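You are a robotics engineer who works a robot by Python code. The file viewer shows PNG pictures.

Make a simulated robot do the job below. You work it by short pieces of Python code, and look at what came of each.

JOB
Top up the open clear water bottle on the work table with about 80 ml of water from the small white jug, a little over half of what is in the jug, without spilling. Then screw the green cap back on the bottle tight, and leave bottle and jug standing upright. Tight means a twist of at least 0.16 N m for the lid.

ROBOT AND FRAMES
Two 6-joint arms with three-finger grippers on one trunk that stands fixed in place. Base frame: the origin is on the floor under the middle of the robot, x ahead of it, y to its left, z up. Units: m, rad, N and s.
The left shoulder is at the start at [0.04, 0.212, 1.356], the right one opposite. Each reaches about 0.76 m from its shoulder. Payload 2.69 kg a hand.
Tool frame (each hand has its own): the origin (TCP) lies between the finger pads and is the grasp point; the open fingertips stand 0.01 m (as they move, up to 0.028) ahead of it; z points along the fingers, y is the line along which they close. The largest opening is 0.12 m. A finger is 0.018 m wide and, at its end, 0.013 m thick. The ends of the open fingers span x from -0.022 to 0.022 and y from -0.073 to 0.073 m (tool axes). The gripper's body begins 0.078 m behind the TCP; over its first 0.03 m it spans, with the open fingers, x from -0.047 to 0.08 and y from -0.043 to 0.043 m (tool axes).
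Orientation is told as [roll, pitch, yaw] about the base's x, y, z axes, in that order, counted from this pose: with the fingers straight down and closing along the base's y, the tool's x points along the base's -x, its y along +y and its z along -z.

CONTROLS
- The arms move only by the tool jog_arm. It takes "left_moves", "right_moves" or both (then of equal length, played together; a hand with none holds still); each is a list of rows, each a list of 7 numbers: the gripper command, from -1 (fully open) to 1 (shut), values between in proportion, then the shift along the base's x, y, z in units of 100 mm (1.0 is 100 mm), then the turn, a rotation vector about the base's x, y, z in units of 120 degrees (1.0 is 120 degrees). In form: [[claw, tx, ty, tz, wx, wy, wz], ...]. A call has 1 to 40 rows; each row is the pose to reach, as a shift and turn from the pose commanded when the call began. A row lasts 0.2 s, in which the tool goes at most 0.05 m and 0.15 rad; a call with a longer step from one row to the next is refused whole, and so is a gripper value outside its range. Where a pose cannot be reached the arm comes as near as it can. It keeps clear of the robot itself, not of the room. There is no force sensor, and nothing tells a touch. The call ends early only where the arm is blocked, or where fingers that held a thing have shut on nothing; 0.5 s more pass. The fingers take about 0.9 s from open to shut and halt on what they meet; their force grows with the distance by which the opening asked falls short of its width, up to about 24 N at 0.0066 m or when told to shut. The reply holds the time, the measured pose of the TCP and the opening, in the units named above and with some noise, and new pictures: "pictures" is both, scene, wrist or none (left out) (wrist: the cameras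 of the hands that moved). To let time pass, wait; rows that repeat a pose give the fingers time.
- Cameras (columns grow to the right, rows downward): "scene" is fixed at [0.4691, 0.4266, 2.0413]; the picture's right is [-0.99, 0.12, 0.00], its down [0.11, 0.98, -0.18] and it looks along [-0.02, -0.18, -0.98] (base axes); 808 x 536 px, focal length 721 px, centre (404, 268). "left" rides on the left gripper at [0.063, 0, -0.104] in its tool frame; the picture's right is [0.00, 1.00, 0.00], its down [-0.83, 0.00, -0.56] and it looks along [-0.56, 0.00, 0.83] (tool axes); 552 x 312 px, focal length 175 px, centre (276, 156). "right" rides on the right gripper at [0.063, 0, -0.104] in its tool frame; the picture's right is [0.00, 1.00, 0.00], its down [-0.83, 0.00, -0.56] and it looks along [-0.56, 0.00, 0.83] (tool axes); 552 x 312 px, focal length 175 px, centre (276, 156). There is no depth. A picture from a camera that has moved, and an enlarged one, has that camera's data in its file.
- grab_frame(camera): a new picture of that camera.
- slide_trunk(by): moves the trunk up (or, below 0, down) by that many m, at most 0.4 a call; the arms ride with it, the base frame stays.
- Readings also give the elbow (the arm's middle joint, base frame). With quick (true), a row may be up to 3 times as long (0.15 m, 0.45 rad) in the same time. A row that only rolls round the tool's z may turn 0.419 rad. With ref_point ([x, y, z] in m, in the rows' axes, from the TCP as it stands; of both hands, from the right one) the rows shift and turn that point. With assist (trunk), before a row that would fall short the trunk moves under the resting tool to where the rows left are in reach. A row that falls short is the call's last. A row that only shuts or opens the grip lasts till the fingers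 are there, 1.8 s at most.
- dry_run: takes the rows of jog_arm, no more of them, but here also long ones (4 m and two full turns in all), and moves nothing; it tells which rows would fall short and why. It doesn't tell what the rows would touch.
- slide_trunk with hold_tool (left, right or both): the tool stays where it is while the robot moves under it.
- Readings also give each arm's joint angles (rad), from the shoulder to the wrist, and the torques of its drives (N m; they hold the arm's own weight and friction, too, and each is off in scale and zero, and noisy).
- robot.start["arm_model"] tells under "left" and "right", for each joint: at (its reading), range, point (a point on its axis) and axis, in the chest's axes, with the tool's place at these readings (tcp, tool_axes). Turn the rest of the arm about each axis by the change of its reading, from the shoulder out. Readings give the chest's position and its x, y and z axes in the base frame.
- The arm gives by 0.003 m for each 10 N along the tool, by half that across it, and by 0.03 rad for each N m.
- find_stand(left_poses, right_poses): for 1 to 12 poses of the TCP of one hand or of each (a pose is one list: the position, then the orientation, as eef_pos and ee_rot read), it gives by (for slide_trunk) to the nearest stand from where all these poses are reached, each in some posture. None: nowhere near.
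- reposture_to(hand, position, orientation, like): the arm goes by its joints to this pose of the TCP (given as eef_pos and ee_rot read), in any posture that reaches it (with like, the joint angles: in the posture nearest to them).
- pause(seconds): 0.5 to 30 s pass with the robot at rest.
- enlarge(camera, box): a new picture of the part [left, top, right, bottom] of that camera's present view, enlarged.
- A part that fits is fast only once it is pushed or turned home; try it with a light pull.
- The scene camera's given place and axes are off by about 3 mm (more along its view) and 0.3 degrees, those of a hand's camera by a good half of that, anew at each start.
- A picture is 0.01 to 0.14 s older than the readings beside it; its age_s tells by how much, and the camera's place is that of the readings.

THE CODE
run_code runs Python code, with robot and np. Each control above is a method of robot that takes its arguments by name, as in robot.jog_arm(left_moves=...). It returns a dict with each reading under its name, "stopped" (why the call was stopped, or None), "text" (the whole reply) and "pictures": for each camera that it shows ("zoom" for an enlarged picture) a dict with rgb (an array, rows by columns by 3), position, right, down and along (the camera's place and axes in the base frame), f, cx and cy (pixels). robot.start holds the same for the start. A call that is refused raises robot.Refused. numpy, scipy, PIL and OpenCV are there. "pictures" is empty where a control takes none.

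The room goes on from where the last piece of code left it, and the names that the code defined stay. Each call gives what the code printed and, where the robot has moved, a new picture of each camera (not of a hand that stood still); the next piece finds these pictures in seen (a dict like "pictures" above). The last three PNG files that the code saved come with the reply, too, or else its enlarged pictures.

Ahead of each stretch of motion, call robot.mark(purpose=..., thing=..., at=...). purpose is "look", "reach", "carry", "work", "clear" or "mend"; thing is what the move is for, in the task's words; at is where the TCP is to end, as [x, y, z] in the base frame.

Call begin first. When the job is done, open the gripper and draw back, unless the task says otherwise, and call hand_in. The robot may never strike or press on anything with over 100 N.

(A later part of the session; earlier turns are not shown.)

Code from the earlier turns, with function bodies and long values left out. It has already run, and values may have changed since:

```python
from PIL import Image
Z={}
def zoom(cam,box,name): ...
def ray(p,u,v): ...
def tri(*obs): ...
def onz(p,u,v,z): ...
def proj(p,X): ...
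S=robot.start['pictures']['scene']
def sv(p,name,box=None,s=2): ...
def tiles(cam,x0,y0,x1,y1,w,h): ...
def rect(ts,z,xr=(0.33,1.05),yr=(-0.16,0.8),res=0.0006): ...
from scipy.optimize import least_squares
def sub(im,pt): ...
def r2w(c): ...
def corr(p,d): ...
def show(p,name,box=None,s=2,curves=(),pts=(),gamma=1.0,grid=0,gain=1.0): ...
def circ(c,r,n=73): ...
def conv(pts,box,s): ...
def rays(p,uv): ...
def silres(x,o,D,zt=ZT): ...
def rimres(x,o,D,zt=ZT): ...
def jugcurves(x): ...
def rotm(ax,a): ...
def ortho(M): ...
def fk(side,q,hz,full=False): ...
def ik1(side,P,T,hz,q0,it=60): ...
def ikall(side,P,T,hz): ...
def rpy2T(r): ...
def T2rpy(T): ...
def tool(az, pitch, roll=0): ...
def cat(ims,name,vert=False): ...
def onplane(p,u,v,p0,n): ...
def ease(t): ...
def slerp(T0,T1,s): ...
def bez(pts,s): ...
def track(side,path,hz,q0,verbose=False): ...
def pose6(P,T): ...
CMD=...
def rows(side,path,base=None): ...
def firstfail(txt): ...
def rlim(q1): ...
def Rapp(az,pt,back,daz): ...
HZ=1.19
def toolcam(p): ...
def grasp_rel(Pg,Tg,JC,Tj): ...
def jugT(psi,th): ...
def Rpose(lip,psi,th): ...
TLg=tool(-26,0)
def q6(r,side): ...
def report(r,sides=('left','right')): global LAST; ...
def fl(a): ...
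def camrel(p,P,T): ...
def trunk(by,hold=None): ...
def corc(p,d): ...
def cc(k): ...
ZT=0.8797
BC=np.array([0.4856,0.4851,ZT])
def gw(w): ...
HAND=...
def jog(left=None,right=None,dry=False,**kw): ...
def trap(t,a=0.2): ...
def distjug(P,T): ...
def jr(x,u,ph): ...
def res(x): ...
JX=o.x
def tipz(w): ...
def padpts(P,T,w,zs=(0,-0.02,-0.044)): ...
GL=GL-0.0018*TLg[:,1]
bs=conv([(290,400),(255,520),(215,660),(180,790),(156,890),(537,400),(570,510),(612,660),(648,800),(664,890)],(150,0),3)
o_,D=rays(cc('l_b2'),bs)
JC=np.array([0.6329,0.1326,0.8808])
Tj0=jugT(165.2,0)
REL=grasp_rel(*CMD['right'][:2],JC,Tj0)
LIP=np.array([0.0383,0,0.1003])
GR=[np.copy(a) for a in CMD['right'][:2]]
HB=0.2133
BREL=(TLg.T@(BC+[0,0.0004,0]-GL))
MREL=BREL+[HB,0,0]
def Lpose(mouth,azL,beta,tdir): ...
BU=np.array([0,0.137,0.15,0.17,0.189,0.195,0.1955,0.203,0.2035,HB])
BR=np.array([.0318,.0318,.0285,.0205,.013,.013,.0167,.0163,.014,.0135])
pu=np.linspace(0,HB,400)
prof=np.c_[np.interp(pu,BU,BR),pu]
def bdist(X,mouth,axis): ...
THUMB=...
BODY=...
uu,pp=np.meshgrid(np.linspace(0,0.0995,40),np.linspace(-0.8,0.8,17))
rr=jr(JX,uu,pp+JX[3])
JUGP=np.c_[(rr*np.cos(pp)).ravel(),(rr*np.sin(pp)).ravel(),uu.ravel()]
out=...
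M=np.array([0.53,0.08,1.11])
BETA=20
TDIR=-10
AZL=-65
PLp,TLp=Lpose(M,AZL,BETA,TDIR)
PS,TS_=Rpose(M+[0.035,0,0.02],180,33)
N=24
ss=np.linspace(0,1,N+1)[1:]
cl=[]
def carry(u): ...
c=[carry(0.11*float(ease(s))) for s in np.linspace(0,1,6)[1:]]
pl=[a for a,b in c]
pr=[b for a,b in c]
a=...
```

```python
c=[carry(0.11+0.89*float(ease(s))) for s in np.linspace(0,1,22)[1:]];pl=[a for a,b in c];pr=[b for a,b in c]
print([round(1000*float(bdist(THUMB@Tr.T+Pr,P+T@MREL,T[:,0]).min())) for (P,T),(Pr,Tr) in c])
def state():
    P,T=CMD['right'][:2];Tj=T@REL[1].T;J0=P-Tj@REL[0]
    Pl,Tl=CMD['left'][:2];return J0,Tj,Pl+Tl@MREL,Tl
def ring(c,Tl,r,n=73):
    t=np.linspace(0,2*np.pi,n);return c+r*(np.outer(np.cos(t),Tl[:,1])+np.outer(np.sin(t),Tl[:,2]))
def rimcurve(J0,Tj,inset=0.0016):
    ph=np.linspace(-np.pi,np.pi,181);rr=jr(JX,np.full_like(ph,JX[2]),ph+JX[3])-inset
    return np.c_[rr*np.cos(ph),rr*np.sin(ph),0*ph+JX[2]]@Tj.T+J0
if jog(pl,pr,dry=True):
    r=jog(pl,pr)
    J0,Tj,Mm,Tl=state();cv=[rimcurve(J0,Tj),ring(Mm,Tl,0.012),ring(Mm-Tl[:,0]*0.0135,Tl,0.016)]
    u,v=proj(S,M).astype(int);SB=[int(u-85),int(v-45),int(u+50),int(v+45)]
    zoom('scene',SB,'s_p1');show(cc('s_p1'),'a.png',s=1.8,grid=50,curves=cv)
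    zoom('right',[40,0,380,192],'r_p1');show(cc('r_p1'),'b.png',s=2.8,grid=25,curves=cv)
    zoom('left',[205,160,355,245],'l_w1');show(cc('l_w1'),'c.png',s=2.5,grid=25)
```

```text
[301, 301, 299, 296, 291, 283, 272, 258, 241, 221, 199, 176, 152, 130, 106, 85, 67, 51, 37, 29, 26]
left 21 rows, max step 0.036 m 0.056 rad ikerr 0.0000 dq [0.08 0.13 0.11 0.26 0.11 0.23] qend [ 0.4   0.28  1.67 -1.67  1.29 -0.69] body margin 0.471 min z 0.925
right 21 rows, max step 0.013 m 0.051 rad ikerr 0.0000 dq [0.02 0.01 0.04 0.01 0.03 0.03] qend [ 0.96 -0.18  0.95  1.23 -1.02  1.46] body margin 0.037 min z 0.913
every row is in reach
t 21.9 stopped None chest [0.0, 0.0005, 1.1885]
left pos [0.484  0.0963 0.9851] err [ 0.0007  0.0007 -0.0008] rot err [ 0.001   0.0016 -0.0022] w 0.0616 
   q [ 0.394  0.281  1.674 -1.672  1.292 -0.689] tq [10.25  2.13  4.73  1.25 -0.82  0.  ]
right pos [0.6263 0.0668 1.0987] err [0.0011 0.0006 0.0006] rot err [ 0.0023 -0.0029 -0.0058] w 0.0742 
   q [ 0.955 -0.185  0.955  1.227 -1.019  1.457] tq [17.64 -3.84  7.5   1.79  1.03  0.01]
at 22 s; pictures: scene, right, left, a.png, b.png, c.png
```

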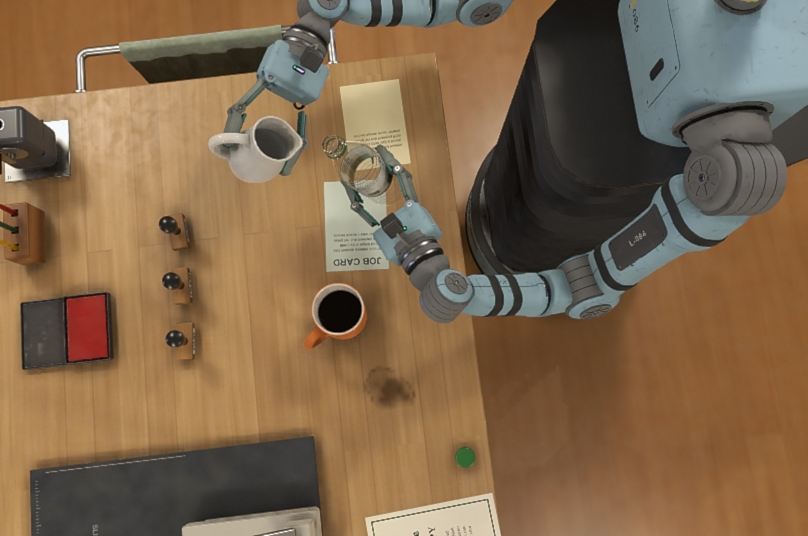

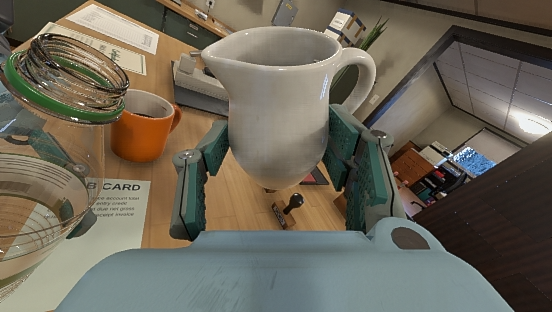

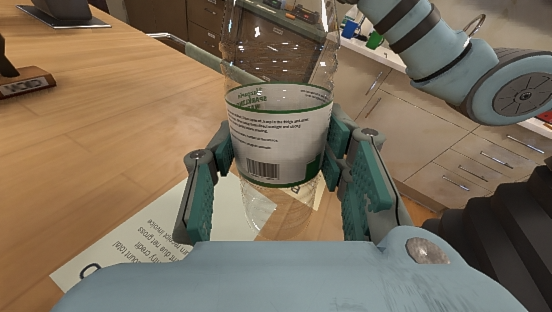

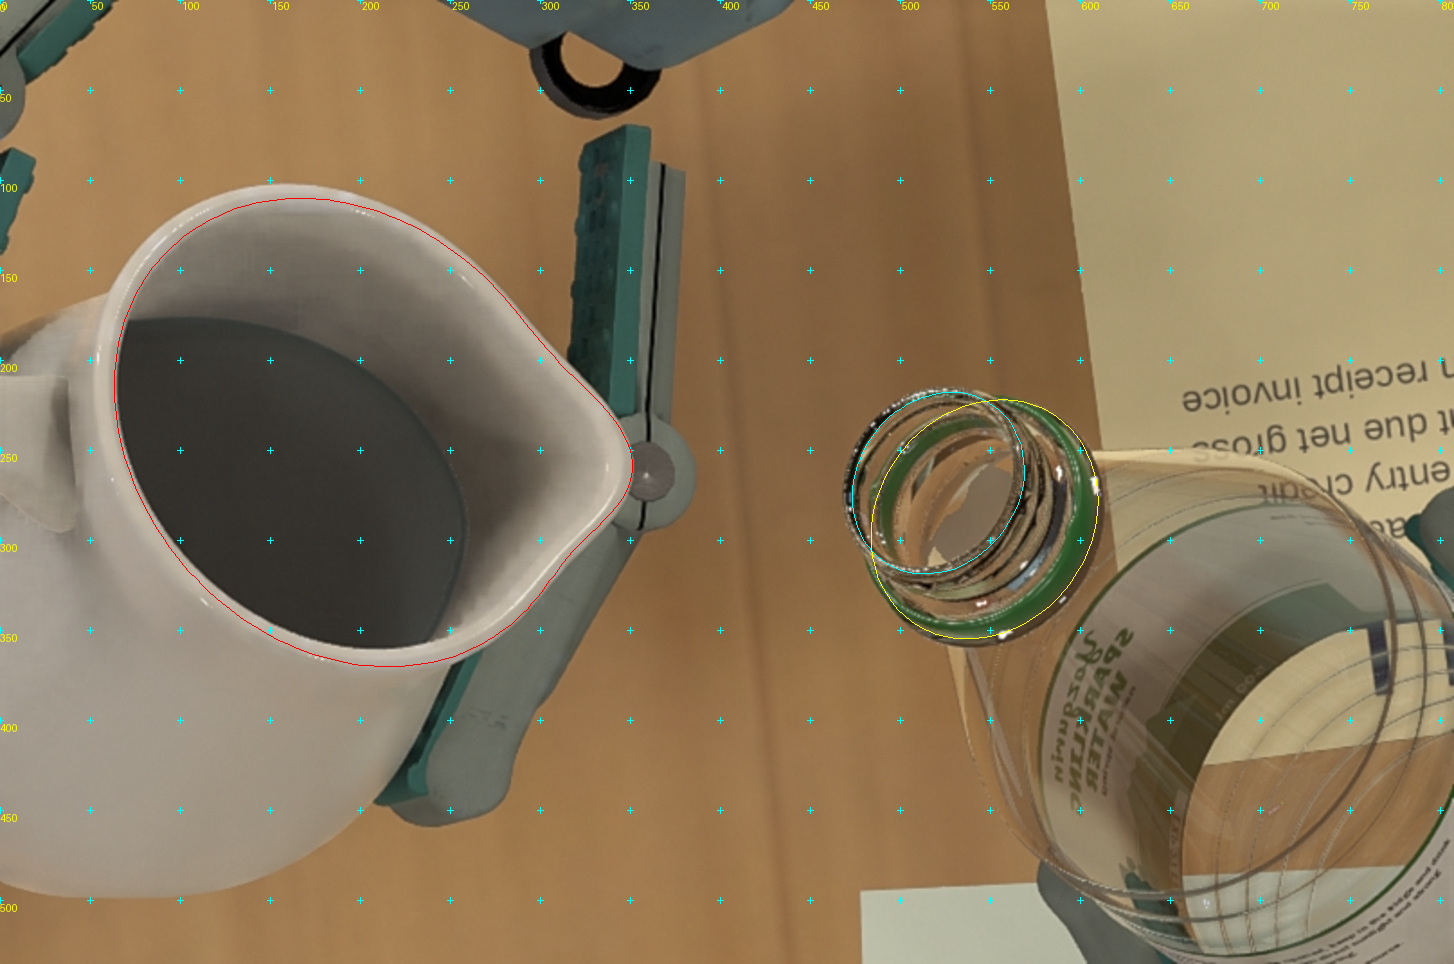

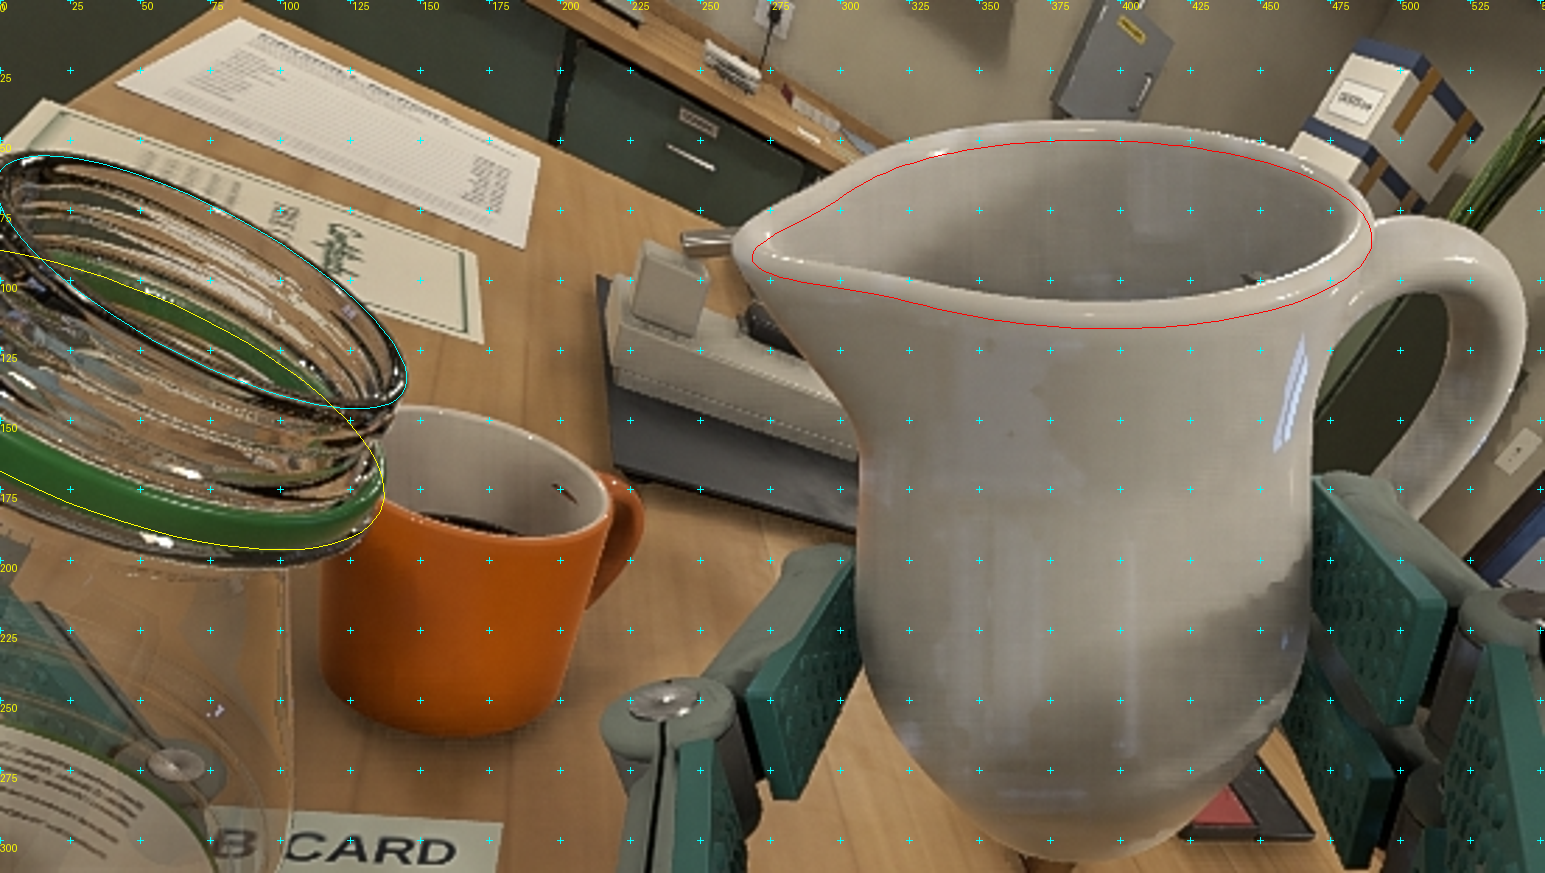

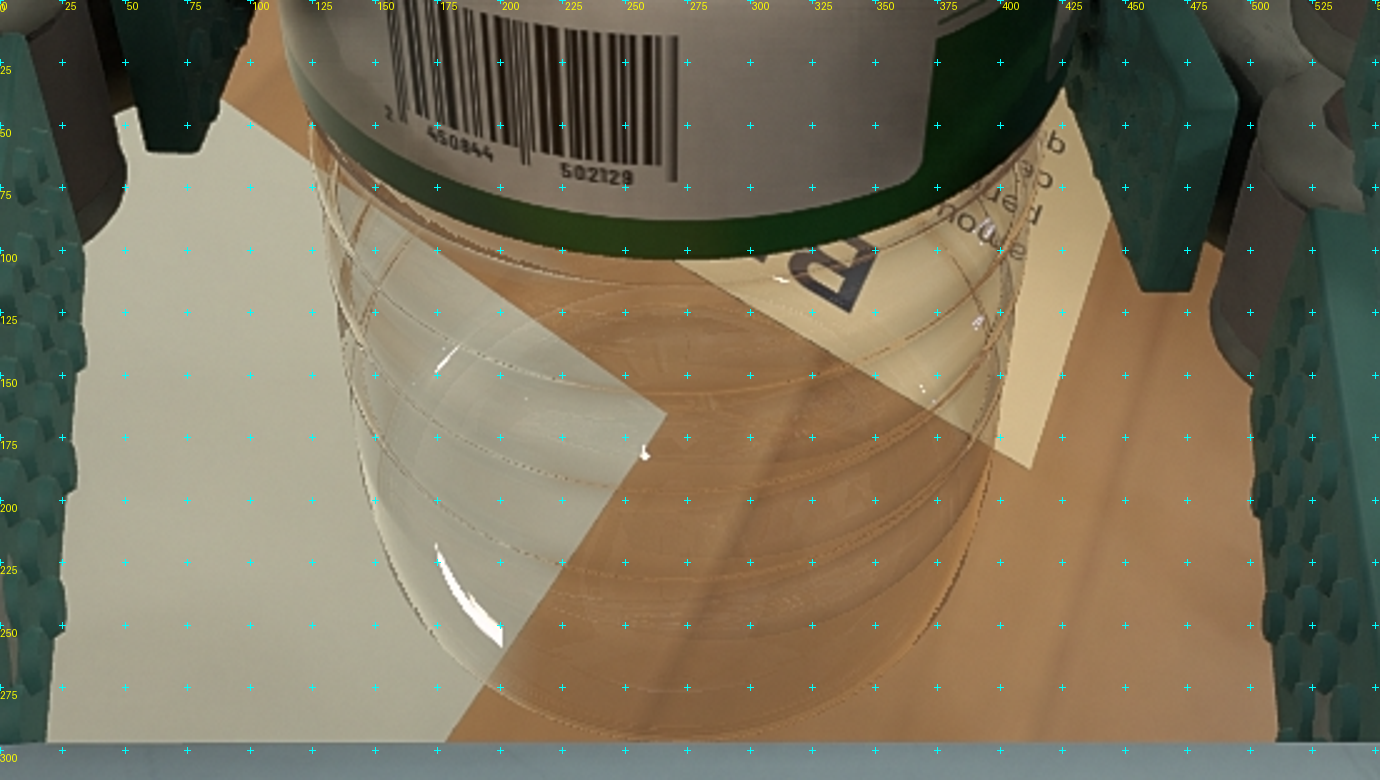

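```python
def waterfit(cam,pts,J0,Tj,zs):
    o_,D=rays(cam,pts);lipz=(J0+Tj@LIP)[2]
    for dzz in zs:
        X=o_+D*((lipz+dzz-o_[2])/D[:,2])[:,None];Y=(X-J0)@Tj
        e=np.hypot(Y[:,0],Y[:,1])-jr(JX,Y[:,2],np.arctan2(Y[:,1],Y[:,0])+JX[3])
        print(round(dzz,4),(e*1000).round(1),'u',(Y[:,2]*1000).round(0),'vol',jugvol(Tj,dzz))
g=0.001
xs,ys,us=np.meshgrid(np.arange(-0.04,0.04,g)+g/2,np.arange(-0.04,0.04,g)+g/2,np.arange(0.005,0.1,g)+g/2,indexing='ij')
ins=np.hypot(xs,ys)<jr(JX,us,np.arctan2(ys,xs)+JX[3])-0.003
VOX=np.c_[xs[ins],ys[ins],us[ins]]
def jugvol(Tj,dzz=0): return float((((VOX-LIP)@Tj[2])<dzz).sum()/1000)
J0,Tj,Mm,Tl=state()
rimpts=conv([(290,191),(380,207),(460,255),(530,333),(590,400),(625,460),(600,530),(545,582),(480,635),(390,657),(300,643),(210,592),(140,505),(106,390),(125,290),(195,217)],(0,0),1.8)
def fitrim(cam,pts,J0,Tj):
    def f(x):
        c=proj(cam,rimcurve(J0+cam['right']*x[0]+cam['down']*x[1],Tj,x[2]));c=np.stack([np.interp(np.linspace(0,180,3000),np.arange(181),c[:,k]) for k in (0,1)],1)
        return np.linalg.norm(pts[:,None]-c[None],axis=2).min(1)
    o=least_squares(f,[-0.0005,-0.0005,0.0018],diff_step=None,x_scale=1e-3);print('rim fit',o.x,o.fun.round(1));return cam['right']*o.x[0]+cam['down']*o.x[1]
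dJ=fitrim(cc('s_p1'),rimpts,J0,Tj);print(dJ)
waterfit(cc('s_p1'),conv([(130,319),(200,317),(290,331),(360,363),(420,420),(458,480),(468,540),(460,595),(445,635)],(0,0),1.8),J0+dJ,Tj,np.arange(-0.030,-0.012,0.002))
print([(th,jugvol(jugT(180,th))) for th in range(44,76,2)])
```

```text
rim fit [-0.0007 -0.0007  0.0015] [0.5 0.6 0.3 1.3 2.9 1.2 6.1 2.  1.3 2.9 2.1 0.7 0.4 0.8 1.6 0.5]
[ 0.0006 -0.0007  0.0001]
-0.03 [-0.2  0.3  1.5  2.1  1.8  1.7  0.7 -0.7 -1.7] u [39. 44. 50. 55. 59. 61. 61. 60. 59.] vol 105.818
-0.028 [-0.9 -0.3  0.9  1.4  1.   1.   0.1 -1.  -1.9] u [41. 46. 52. 57. 61. 63. 63. 62. 61.] vol 113.618
-0.026 [-1.4 -0.9  0.2  0.7  0.3  0.4 -0.4 -1.3 -2.1] u [43. 48. 54. 59. 62. 65. 65. 64. 63.] vol 121.384
-0.024 [-1.8 -1.4 -0.4 -0.1 -0.5 -0.3 -0.8 -1.6 -2.2] u [45. 50. 56. 61. 64. 67. 67. 66. 65.] vol 129.05
-0.022 [-2.2 -1.9 -1.1 -0.8 -1.2 -0.9 -1.3 -1.9 -2.3] u [47. 52. 58. 62. 66. 68. 69. 68. 66.] vol 136.784
-0.02 [-2.5 -2.3 -1.7 -1.6 -2.  -1.5 -1.8 -2.1 -2.4] u [49. 54. 60. 64. 68. 70. 70. 70. 68.] vol 144.382
-0.018 [-2.8 -2.8 -2.4 -2.3 -2.7 -2.2 -2.2 -2.4 -2.4] u [51. 55. 61. 66. 70. 72. 72. 71. 70.] vol 151.804
-0.016 [-3.  -3.2 -3.  -3.1 -3.4 -2.8 -2.7 -2.5 -2.4] u [52. 57. 63. 68. 72. 74. 74. 73. 72.] vol 159.174
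-0.014 [-3.2 -3.6 -3.7 -3.8 -4.2 -3.8 -3.6 -2.8 -2.3] u [54. 59. 65. 70. 73. 76. 76. 75. 74.] vol 166.424
[(44, 176.38), (46, 167.66), (48, 158.456), (50, 148.652), (52, 138.356), (54, 127.572), (56, 116.172), (58, 104.45), (60, 92.904), (62, 81.662), (64, 70.95), (66, 60.67), (68, 50.98), (70, 41.864), (72, 33.6), (74, 25.838)]
at 22 s; pictures: none, as the robot has not moved
```

```python
LO=np.array([0.004,0.0006,0.006])
def pourpath(l0,l1,th0,th1,N,f=ease):
    return [Rpose(M+l0+(l1-l0)*float(f(s)),180,th0+(th1-th0)*float(f(s))) for s in np.linspace(0,1,N+1)[1:]]
def lookpour(tag):
    J0,Tj,Mm,Tl=state();cv=[rimcurve(J0,Tj),ring(Mm,Tl,0.012)]
    u,v=proj(S,M).astype(int)
    zoom('scene',[int(u-70),int(v-40),int(u+65),int(v+50)],'s_'+tag);zoom('right',[70,0,330,147],'r_'+tag);zoom('left',[205,160,355,245],'l_'+tag)
    show(cc('s_'+tag),'a.png',s=1.8,pts=[Mm,J0+Tj@LIP],grid=50)
    show(cc('r_'+tag),'b.png',s=2.5,pts=[Mm,J0+Tj@LIP,J0+Tj@LIP-np.outer(np.arange(1,5)*0.005,[0,0,1])])
    show(cc('l_'+tag),'c.png',s=2.5,grid=25)
pr=pourpath(np.array([0.035,0,0.02]),LO,33,46,9)
print([round(1000*float(bdist(THUMB@T.T+P,M,TLp[:,0]).min())) for P,T in pr])
if jog(right=pr,dry=True):
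    robot.mark(purpose='work',thing='pour water from the small white jug into the bottle',at=fl(Rpose(M+LO,180,64)[0]))
    r=jog(right=pr);lookpour('q1')
```

```text
[26, 24, 23, 22, 19, 16, 14, 12, 12]
right 9 rows, max step 0.004 m 0.038 rad ikerr 0.0000 dq [0.02 0.   0.03 0.01 0.   0.04] qend [ 0.82 -0.2   1.12  1.3  -1.01  1.23] body margin 0.117 min z 1.021
every row is in reach
t 24.1 stopped None chest [0.0001, 0.0004, 1.1885]
right pos [0.6011 0.0665 1.1001] err [ 0.0013 -0.0003  0.0016] rot err [ 0.0055 -0.0026  0.0005] w 0.0742 
   q [ 0.826 -0.195  1.119  1.306 -1.014  1.23 ] tq [16.2  -4.12  7.53  1.75  0.87 -0.06]
at 25 s; pictures: scene, right, a.png, b.png, c.png
```

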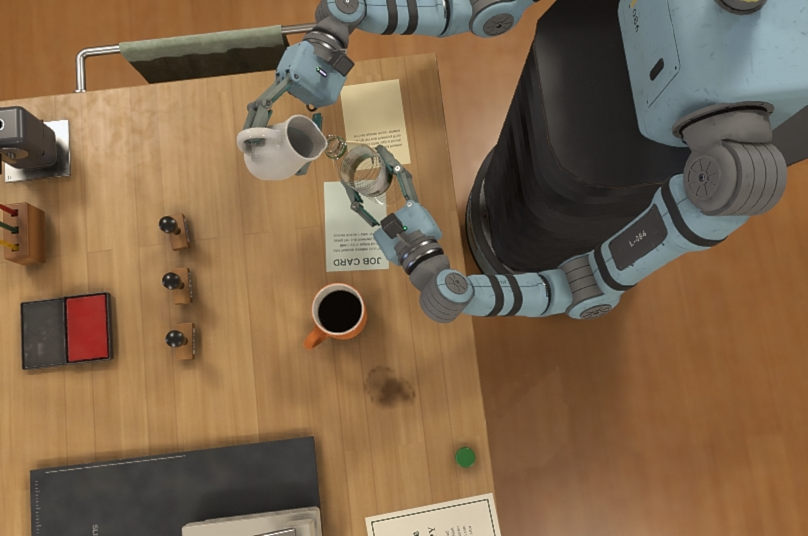

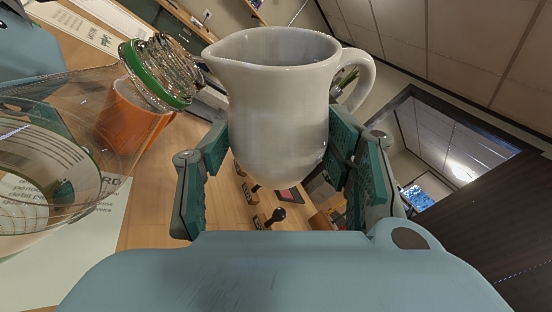

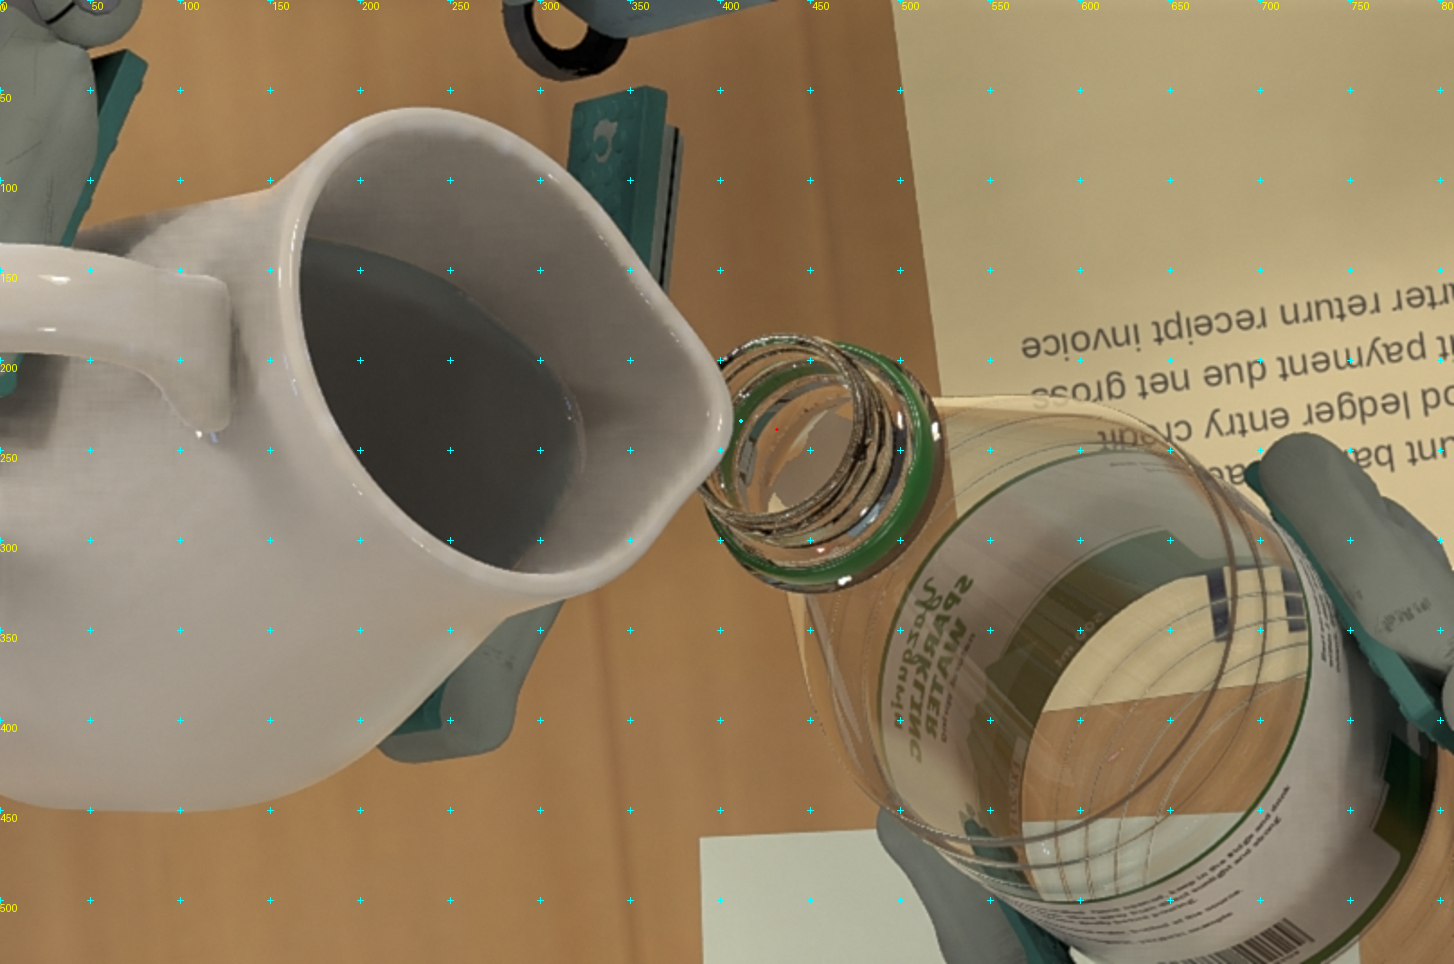

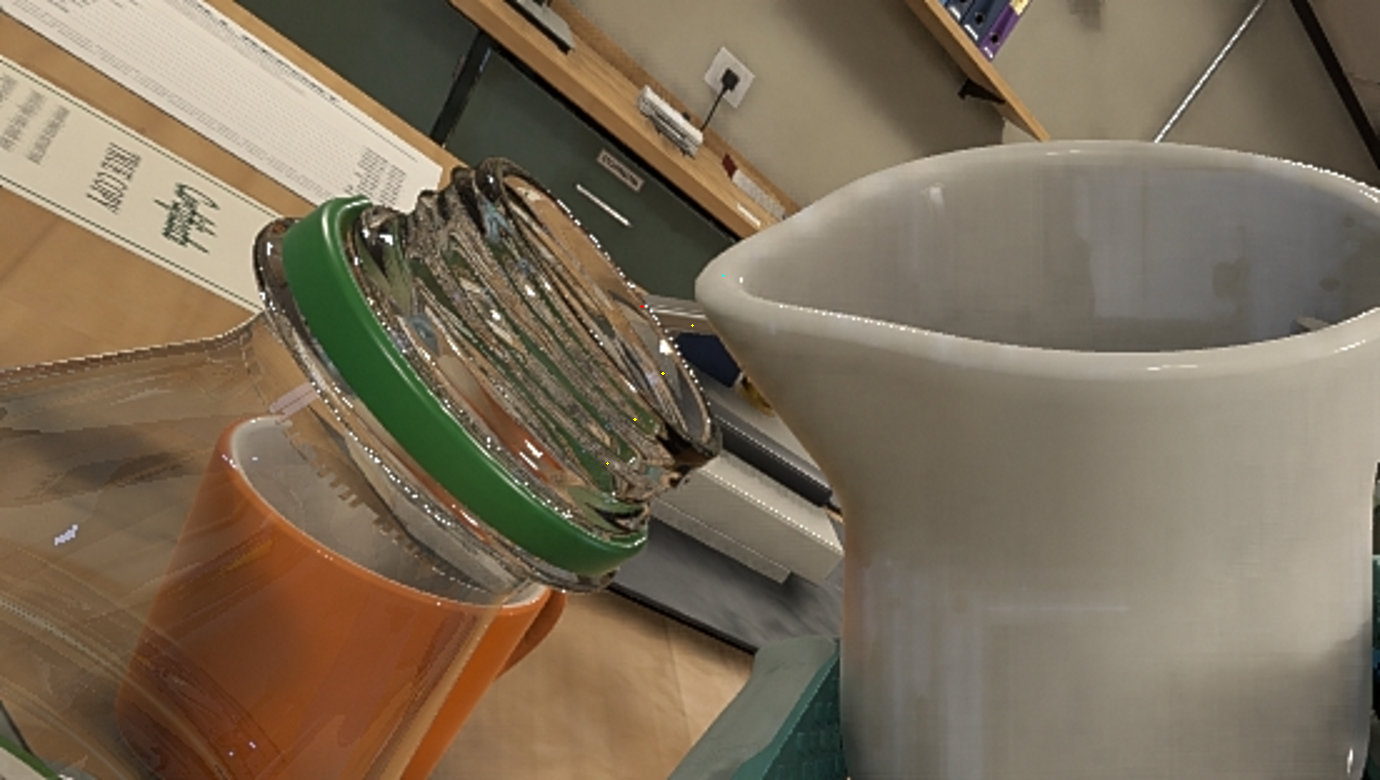

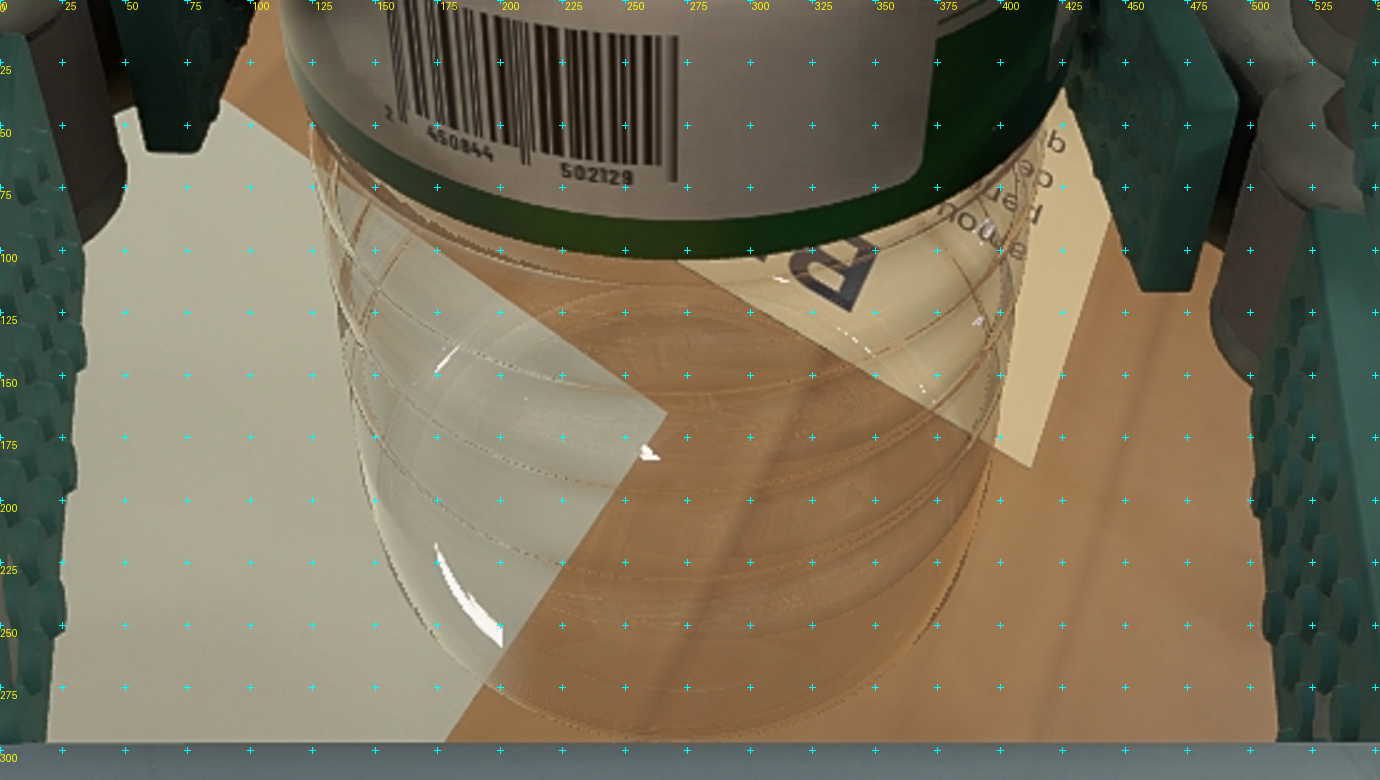

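```python
def fitring(obs_,Tl,c0,r=0.012):
    def f(x):
        out=[]
        for cam,pts,sg in obs_:
            c=proj(cam,ring(c0+x[:3],Tl,r,1500));out+=list(np.linalg.norm(pts[:,None]-c[None],axis=2).min(1)/sg)
        return np.array(out)
    o=least_squares(f,np.zeros(3)+1e-4,x_scale=1e-3,diff_step=None);return c0+o.x,o.fun
J0,Tj,Mm,Tl=state()
ms=conv([(735,355),(785,338),(835,353),(863,400),(858,455),(825,500),(770,520),(720,503)],(0,0),1.8)
mr=conv([(497,165),(545,193),(600,255),(655,325),(700,395),(712,445),(672,425),(610,355),(550,280),(505,210)],(0,0),2.5)
mc,f=fitring([(cc('s_q1'),ms,1),(cc('r_q1'),mr,2)],Tl,Mm);print(mc-Mm,f.round(1))
lp,e=tri((cc('s_q1'),727/1.8,417/1.8),(cc('r_q1'),714/2.5,280/2.5));print(lp-(J0+Tj@LIP),e,'lip-mouth',lp-mc)
rimpts=conv([(420,116),(490,135),(560,187),(630,275),(690,350),(724,415),(700,478),(650,535),(600,570),(530,585),(450,565),(375,505),(315,410),(289,290),(305,195),(355,135)],(0,0),1.8)
dJ=fitrim(cc('s_q1'),rimpts,J0,Tj);print(dJ)
waterfit(cc('s_q1'),conv([(315,238),(390,255),(460,288),(520,337),(565,385),(585,440),(570,495),(525,555)],(0,0),1.8),J0+dJ,Tj,np.arange(-0.010,0.001,0.001))
```

```text
[-0.0003 -0.0007 -0.0019] [2.3 0.4 0.9 1.2 0.1 0.7 0.3 0.4 2.3 0.2 1.  1.  1.  2.2 0.2 0.4 0.4 1.3]
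[ 0.0006 -0.0006 -0.0005] [0.0011585330467712201, 0.0011585330467711004] lip-mouth [0.0049 0.0007 0.0073]
rim fit [-0.0013 -0.0018  0.0017] [2.8 0.1 3.1 3.5 2.2 1.1 5.6 2.4 2.4 2.7 0.3 0.2 0.7 1.4 0.5 2.2]
[ 0.0011 -0.0019  0.0003]
-0.01 [-0.   0.9  1.4  1.5  2.   1.1  0.4 -1.7] u [57. 63. 69. 74. 78. 79. 77. 73.] vol 124.944
-0.009 [-0.4  0.4  0.8  0.9  1.2  0.2 -0.2 -1.9] u [57. 64. 70. 75. 79. 80. 78. 74.] vol 129.242
-0.008 [-0.8 -0.   0.2  0.3  0.4 -0.6 -0.8 -2.2] u [58. 65. 71. 76. 80. 81. 79. 74.] vol 133.408
-0.007 [-1.2 -0.5 -0.3 -0.4 -0.4 -1.6 -1.4 -2.5] u [59. 66. 72. 77. 80. 82. 80. 75.] vol 137.728
-0.006 [-1.5 -1.  -0.9 -1.1 -1.3 -2.5 -2.  -2.7] u [60. 66. 72. 77. 81. 82. 81. 76.] vol 141.986
-0.005 [-1.9 -1.5 -1.4 -1.7 -2.2 -3.4 -2.5 -3. ] u [61. 67. 73. 78. 82. 83. 81. 77.] vol 146.138
-0.004 [-2.2 -2.  -2.  -2.5 -3.1 -4.3 -3.1 -3.2] u [61. 68. 74. 79. 83. 84. 82. 77.] vol 150.53
-0.003 [-2.6 -2.4 -2.6 -3.2 -4.1 -5.3 -3.6 -3.5] u [62. 69. 75. 80. 83. 85. 83. 78.] vol 154.712
-0.002 [-2.9 -2.9 -3.2 -3.9 -5.1 -6.2 -4.1 -3.7] u [63. 70. 76. 81. 84. 85. 84. 79.] vol 159.008
-0.001 [-3.3 -3.3 -3.8 -4.7 -6.1 -7.1 -4.7 -4. ] u [64. 70. 76. 81. 85. 86. 84. 80.] vol 163.376
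-0.0 [-3.6 -3.8 -4.4 -5.5 -7.1 -7.9 -5.1 -4.2] u [64. 71. 77. 82. 86. 87. 85. 81.] vol 167.66
at 25 s; pictures: none, as the robot has not moved
```

```python
LO2=np.array([0.0036,0.0005,0.0045])
pr=pourpath(LO,LO2,46,54,18,lambda s:trap(s,0.12))
def lookpour(tag):
    J0,Tj,Mm,Tl=state()
    u,v=proj(S,M).astype(int)
    zoom('right',[70,0,330,147],'r_'+tag);zoom('scene',[int(u-70),int(v-40),int(u+65),int(v+50)],'s_'+tag);zoom('left',[205,160,355,245],'l_'+tag)
    show(cc('s_'+tag),'a.png',s=1.8,grid=50)
    show(cc('r_'+tag),'b.png',s=2.5)
    show(cc('l_'+tag),'c.png',s=2.5,grid=25)
if jog(right=pr,dry=True):
    r=jog(right=pr);lookpour('q2')
```

```text
right 18 rows, max step 0.001 m 0.009 rad ikerr 0.0000 dq [0.   0.   0.   0.01 0.   0.01] qend [ 0.84 -0.19  1.06  1.41 -1.    1.02] body margin 0.117 min z 1.016
every row is in reach
t 28.9 stopped None chest [0.0, 0.0005, 1.1885]
right pos [0.6015 0.0675 1.1073] err [0.0003 0.0008 0.001 ] rot err [-0.0004  0.0066  0.0016] w 0.0742 
   q [ 0.84  -0.194  1.072  1.396 -1.     1.035] tq [17.33 -4.28  7.35  1.8   0.65  0.02]
at 30 s; pictures: scene, right, a.png, b.png, c.png
```

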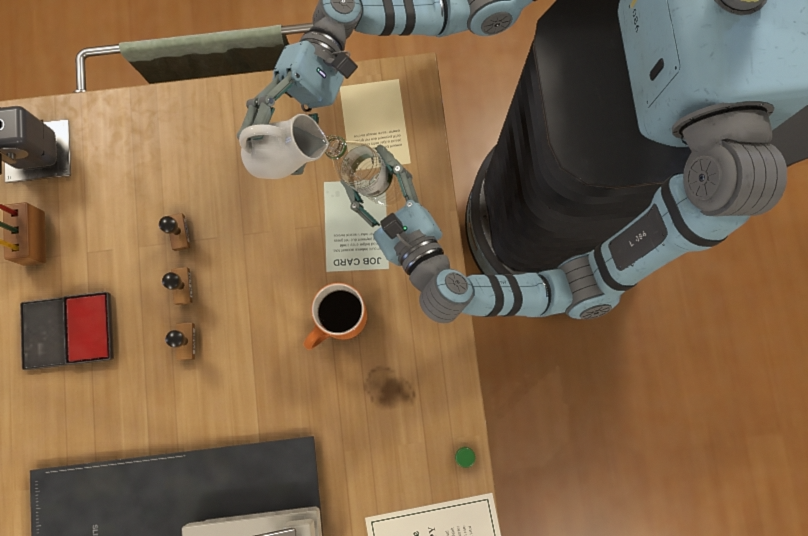

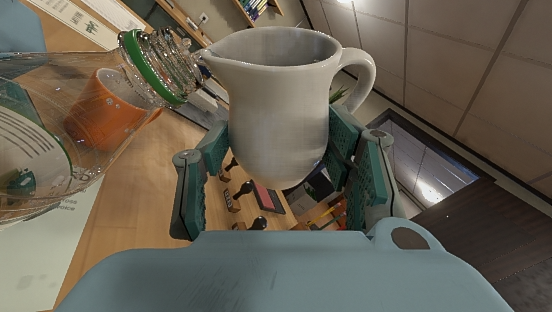

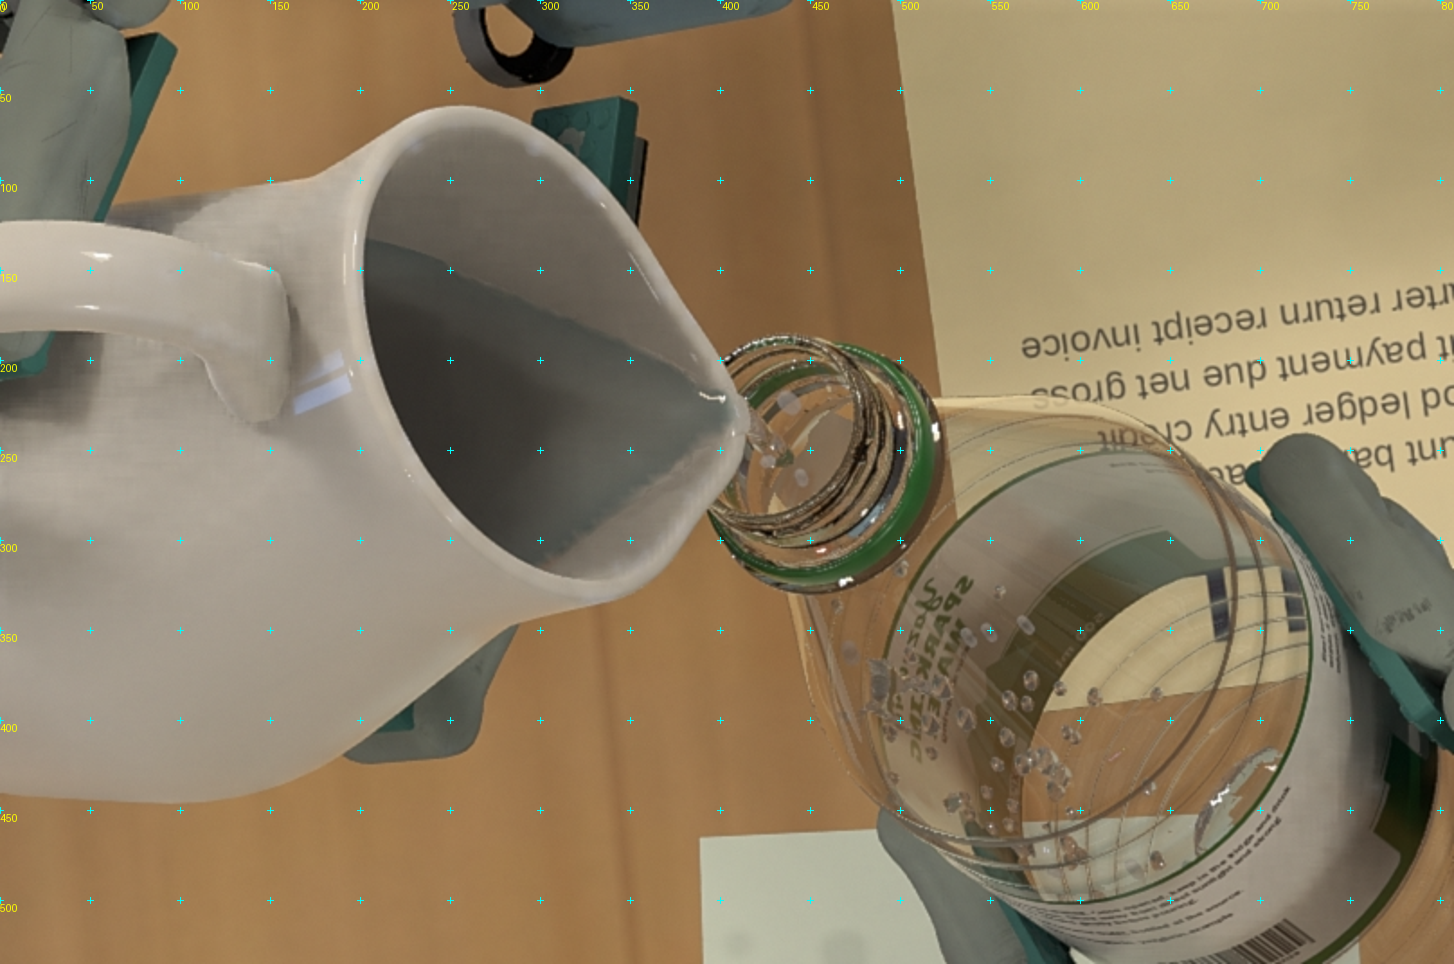

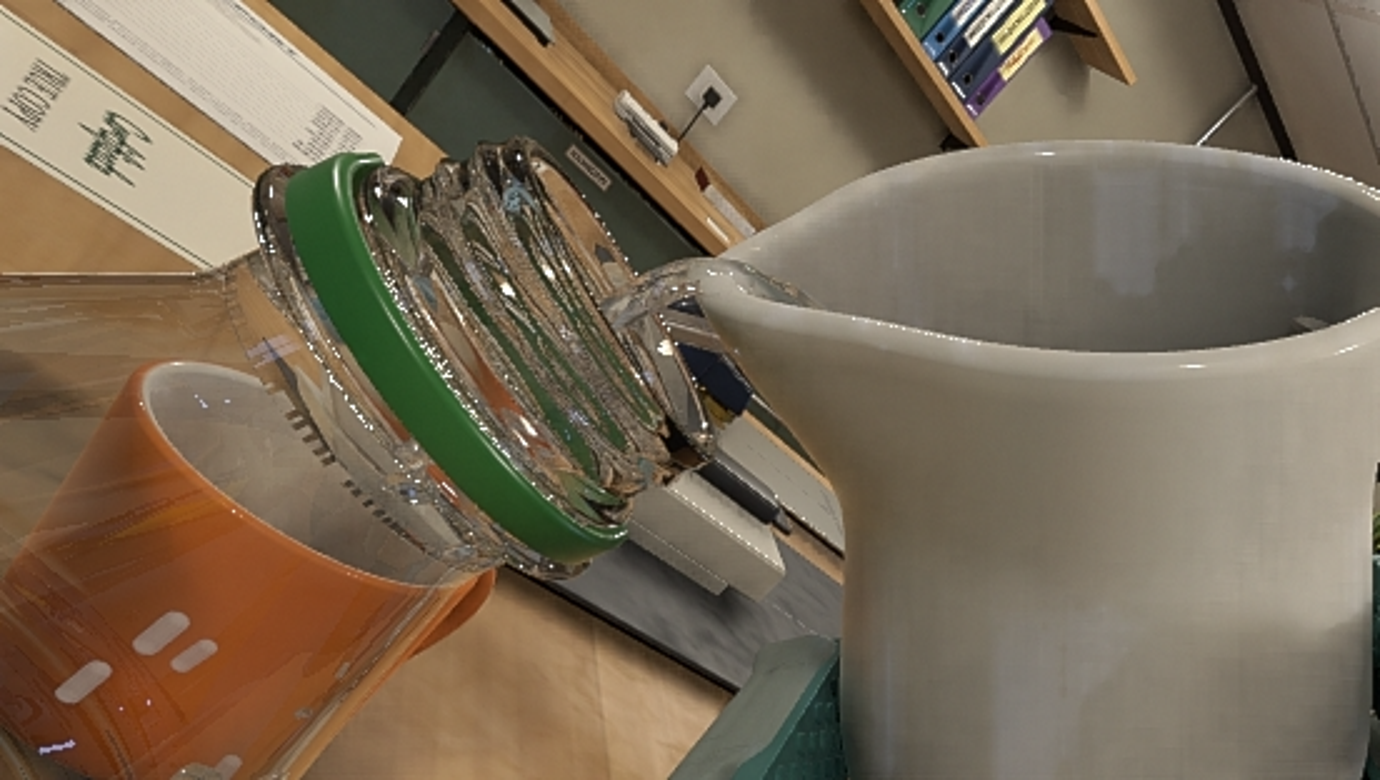

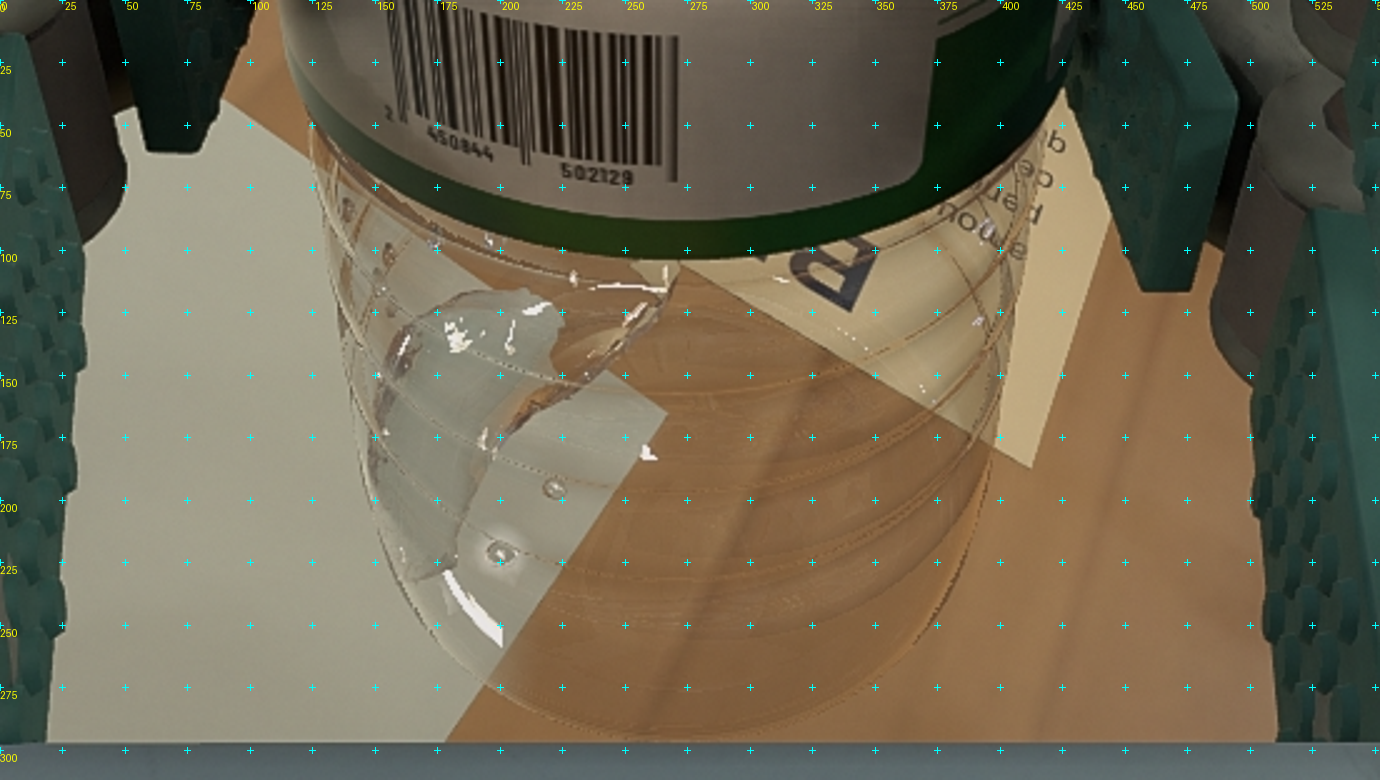

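```python
zoom('scene',[290,160,425,250],'s_wet1');show(cc('s_wet1'),'a.png',s=1.8,grid=50)
g=robot.grab_frame(camera='left')['pictures']['left'];Z['l_full1']=g;show(g,'b.png',s=2.5)
zoom('right',[0,0,300,240],'r_wet1');show(cc('r_wet1'),'c.png',s=2.8)
for uv in [(740,945),(843,945),(775,960)]: print(onz(cc('s_q2'),uv[0]/1.8,uv[1]/1.8,ZT))
```

```text
[0.5591 0.0776 0.8797]
[0.5432 0.0795 0.8797]
[0.5539 0.0806 0.8797]
at 34 s; pictures: a.png, b.png, c.png
```

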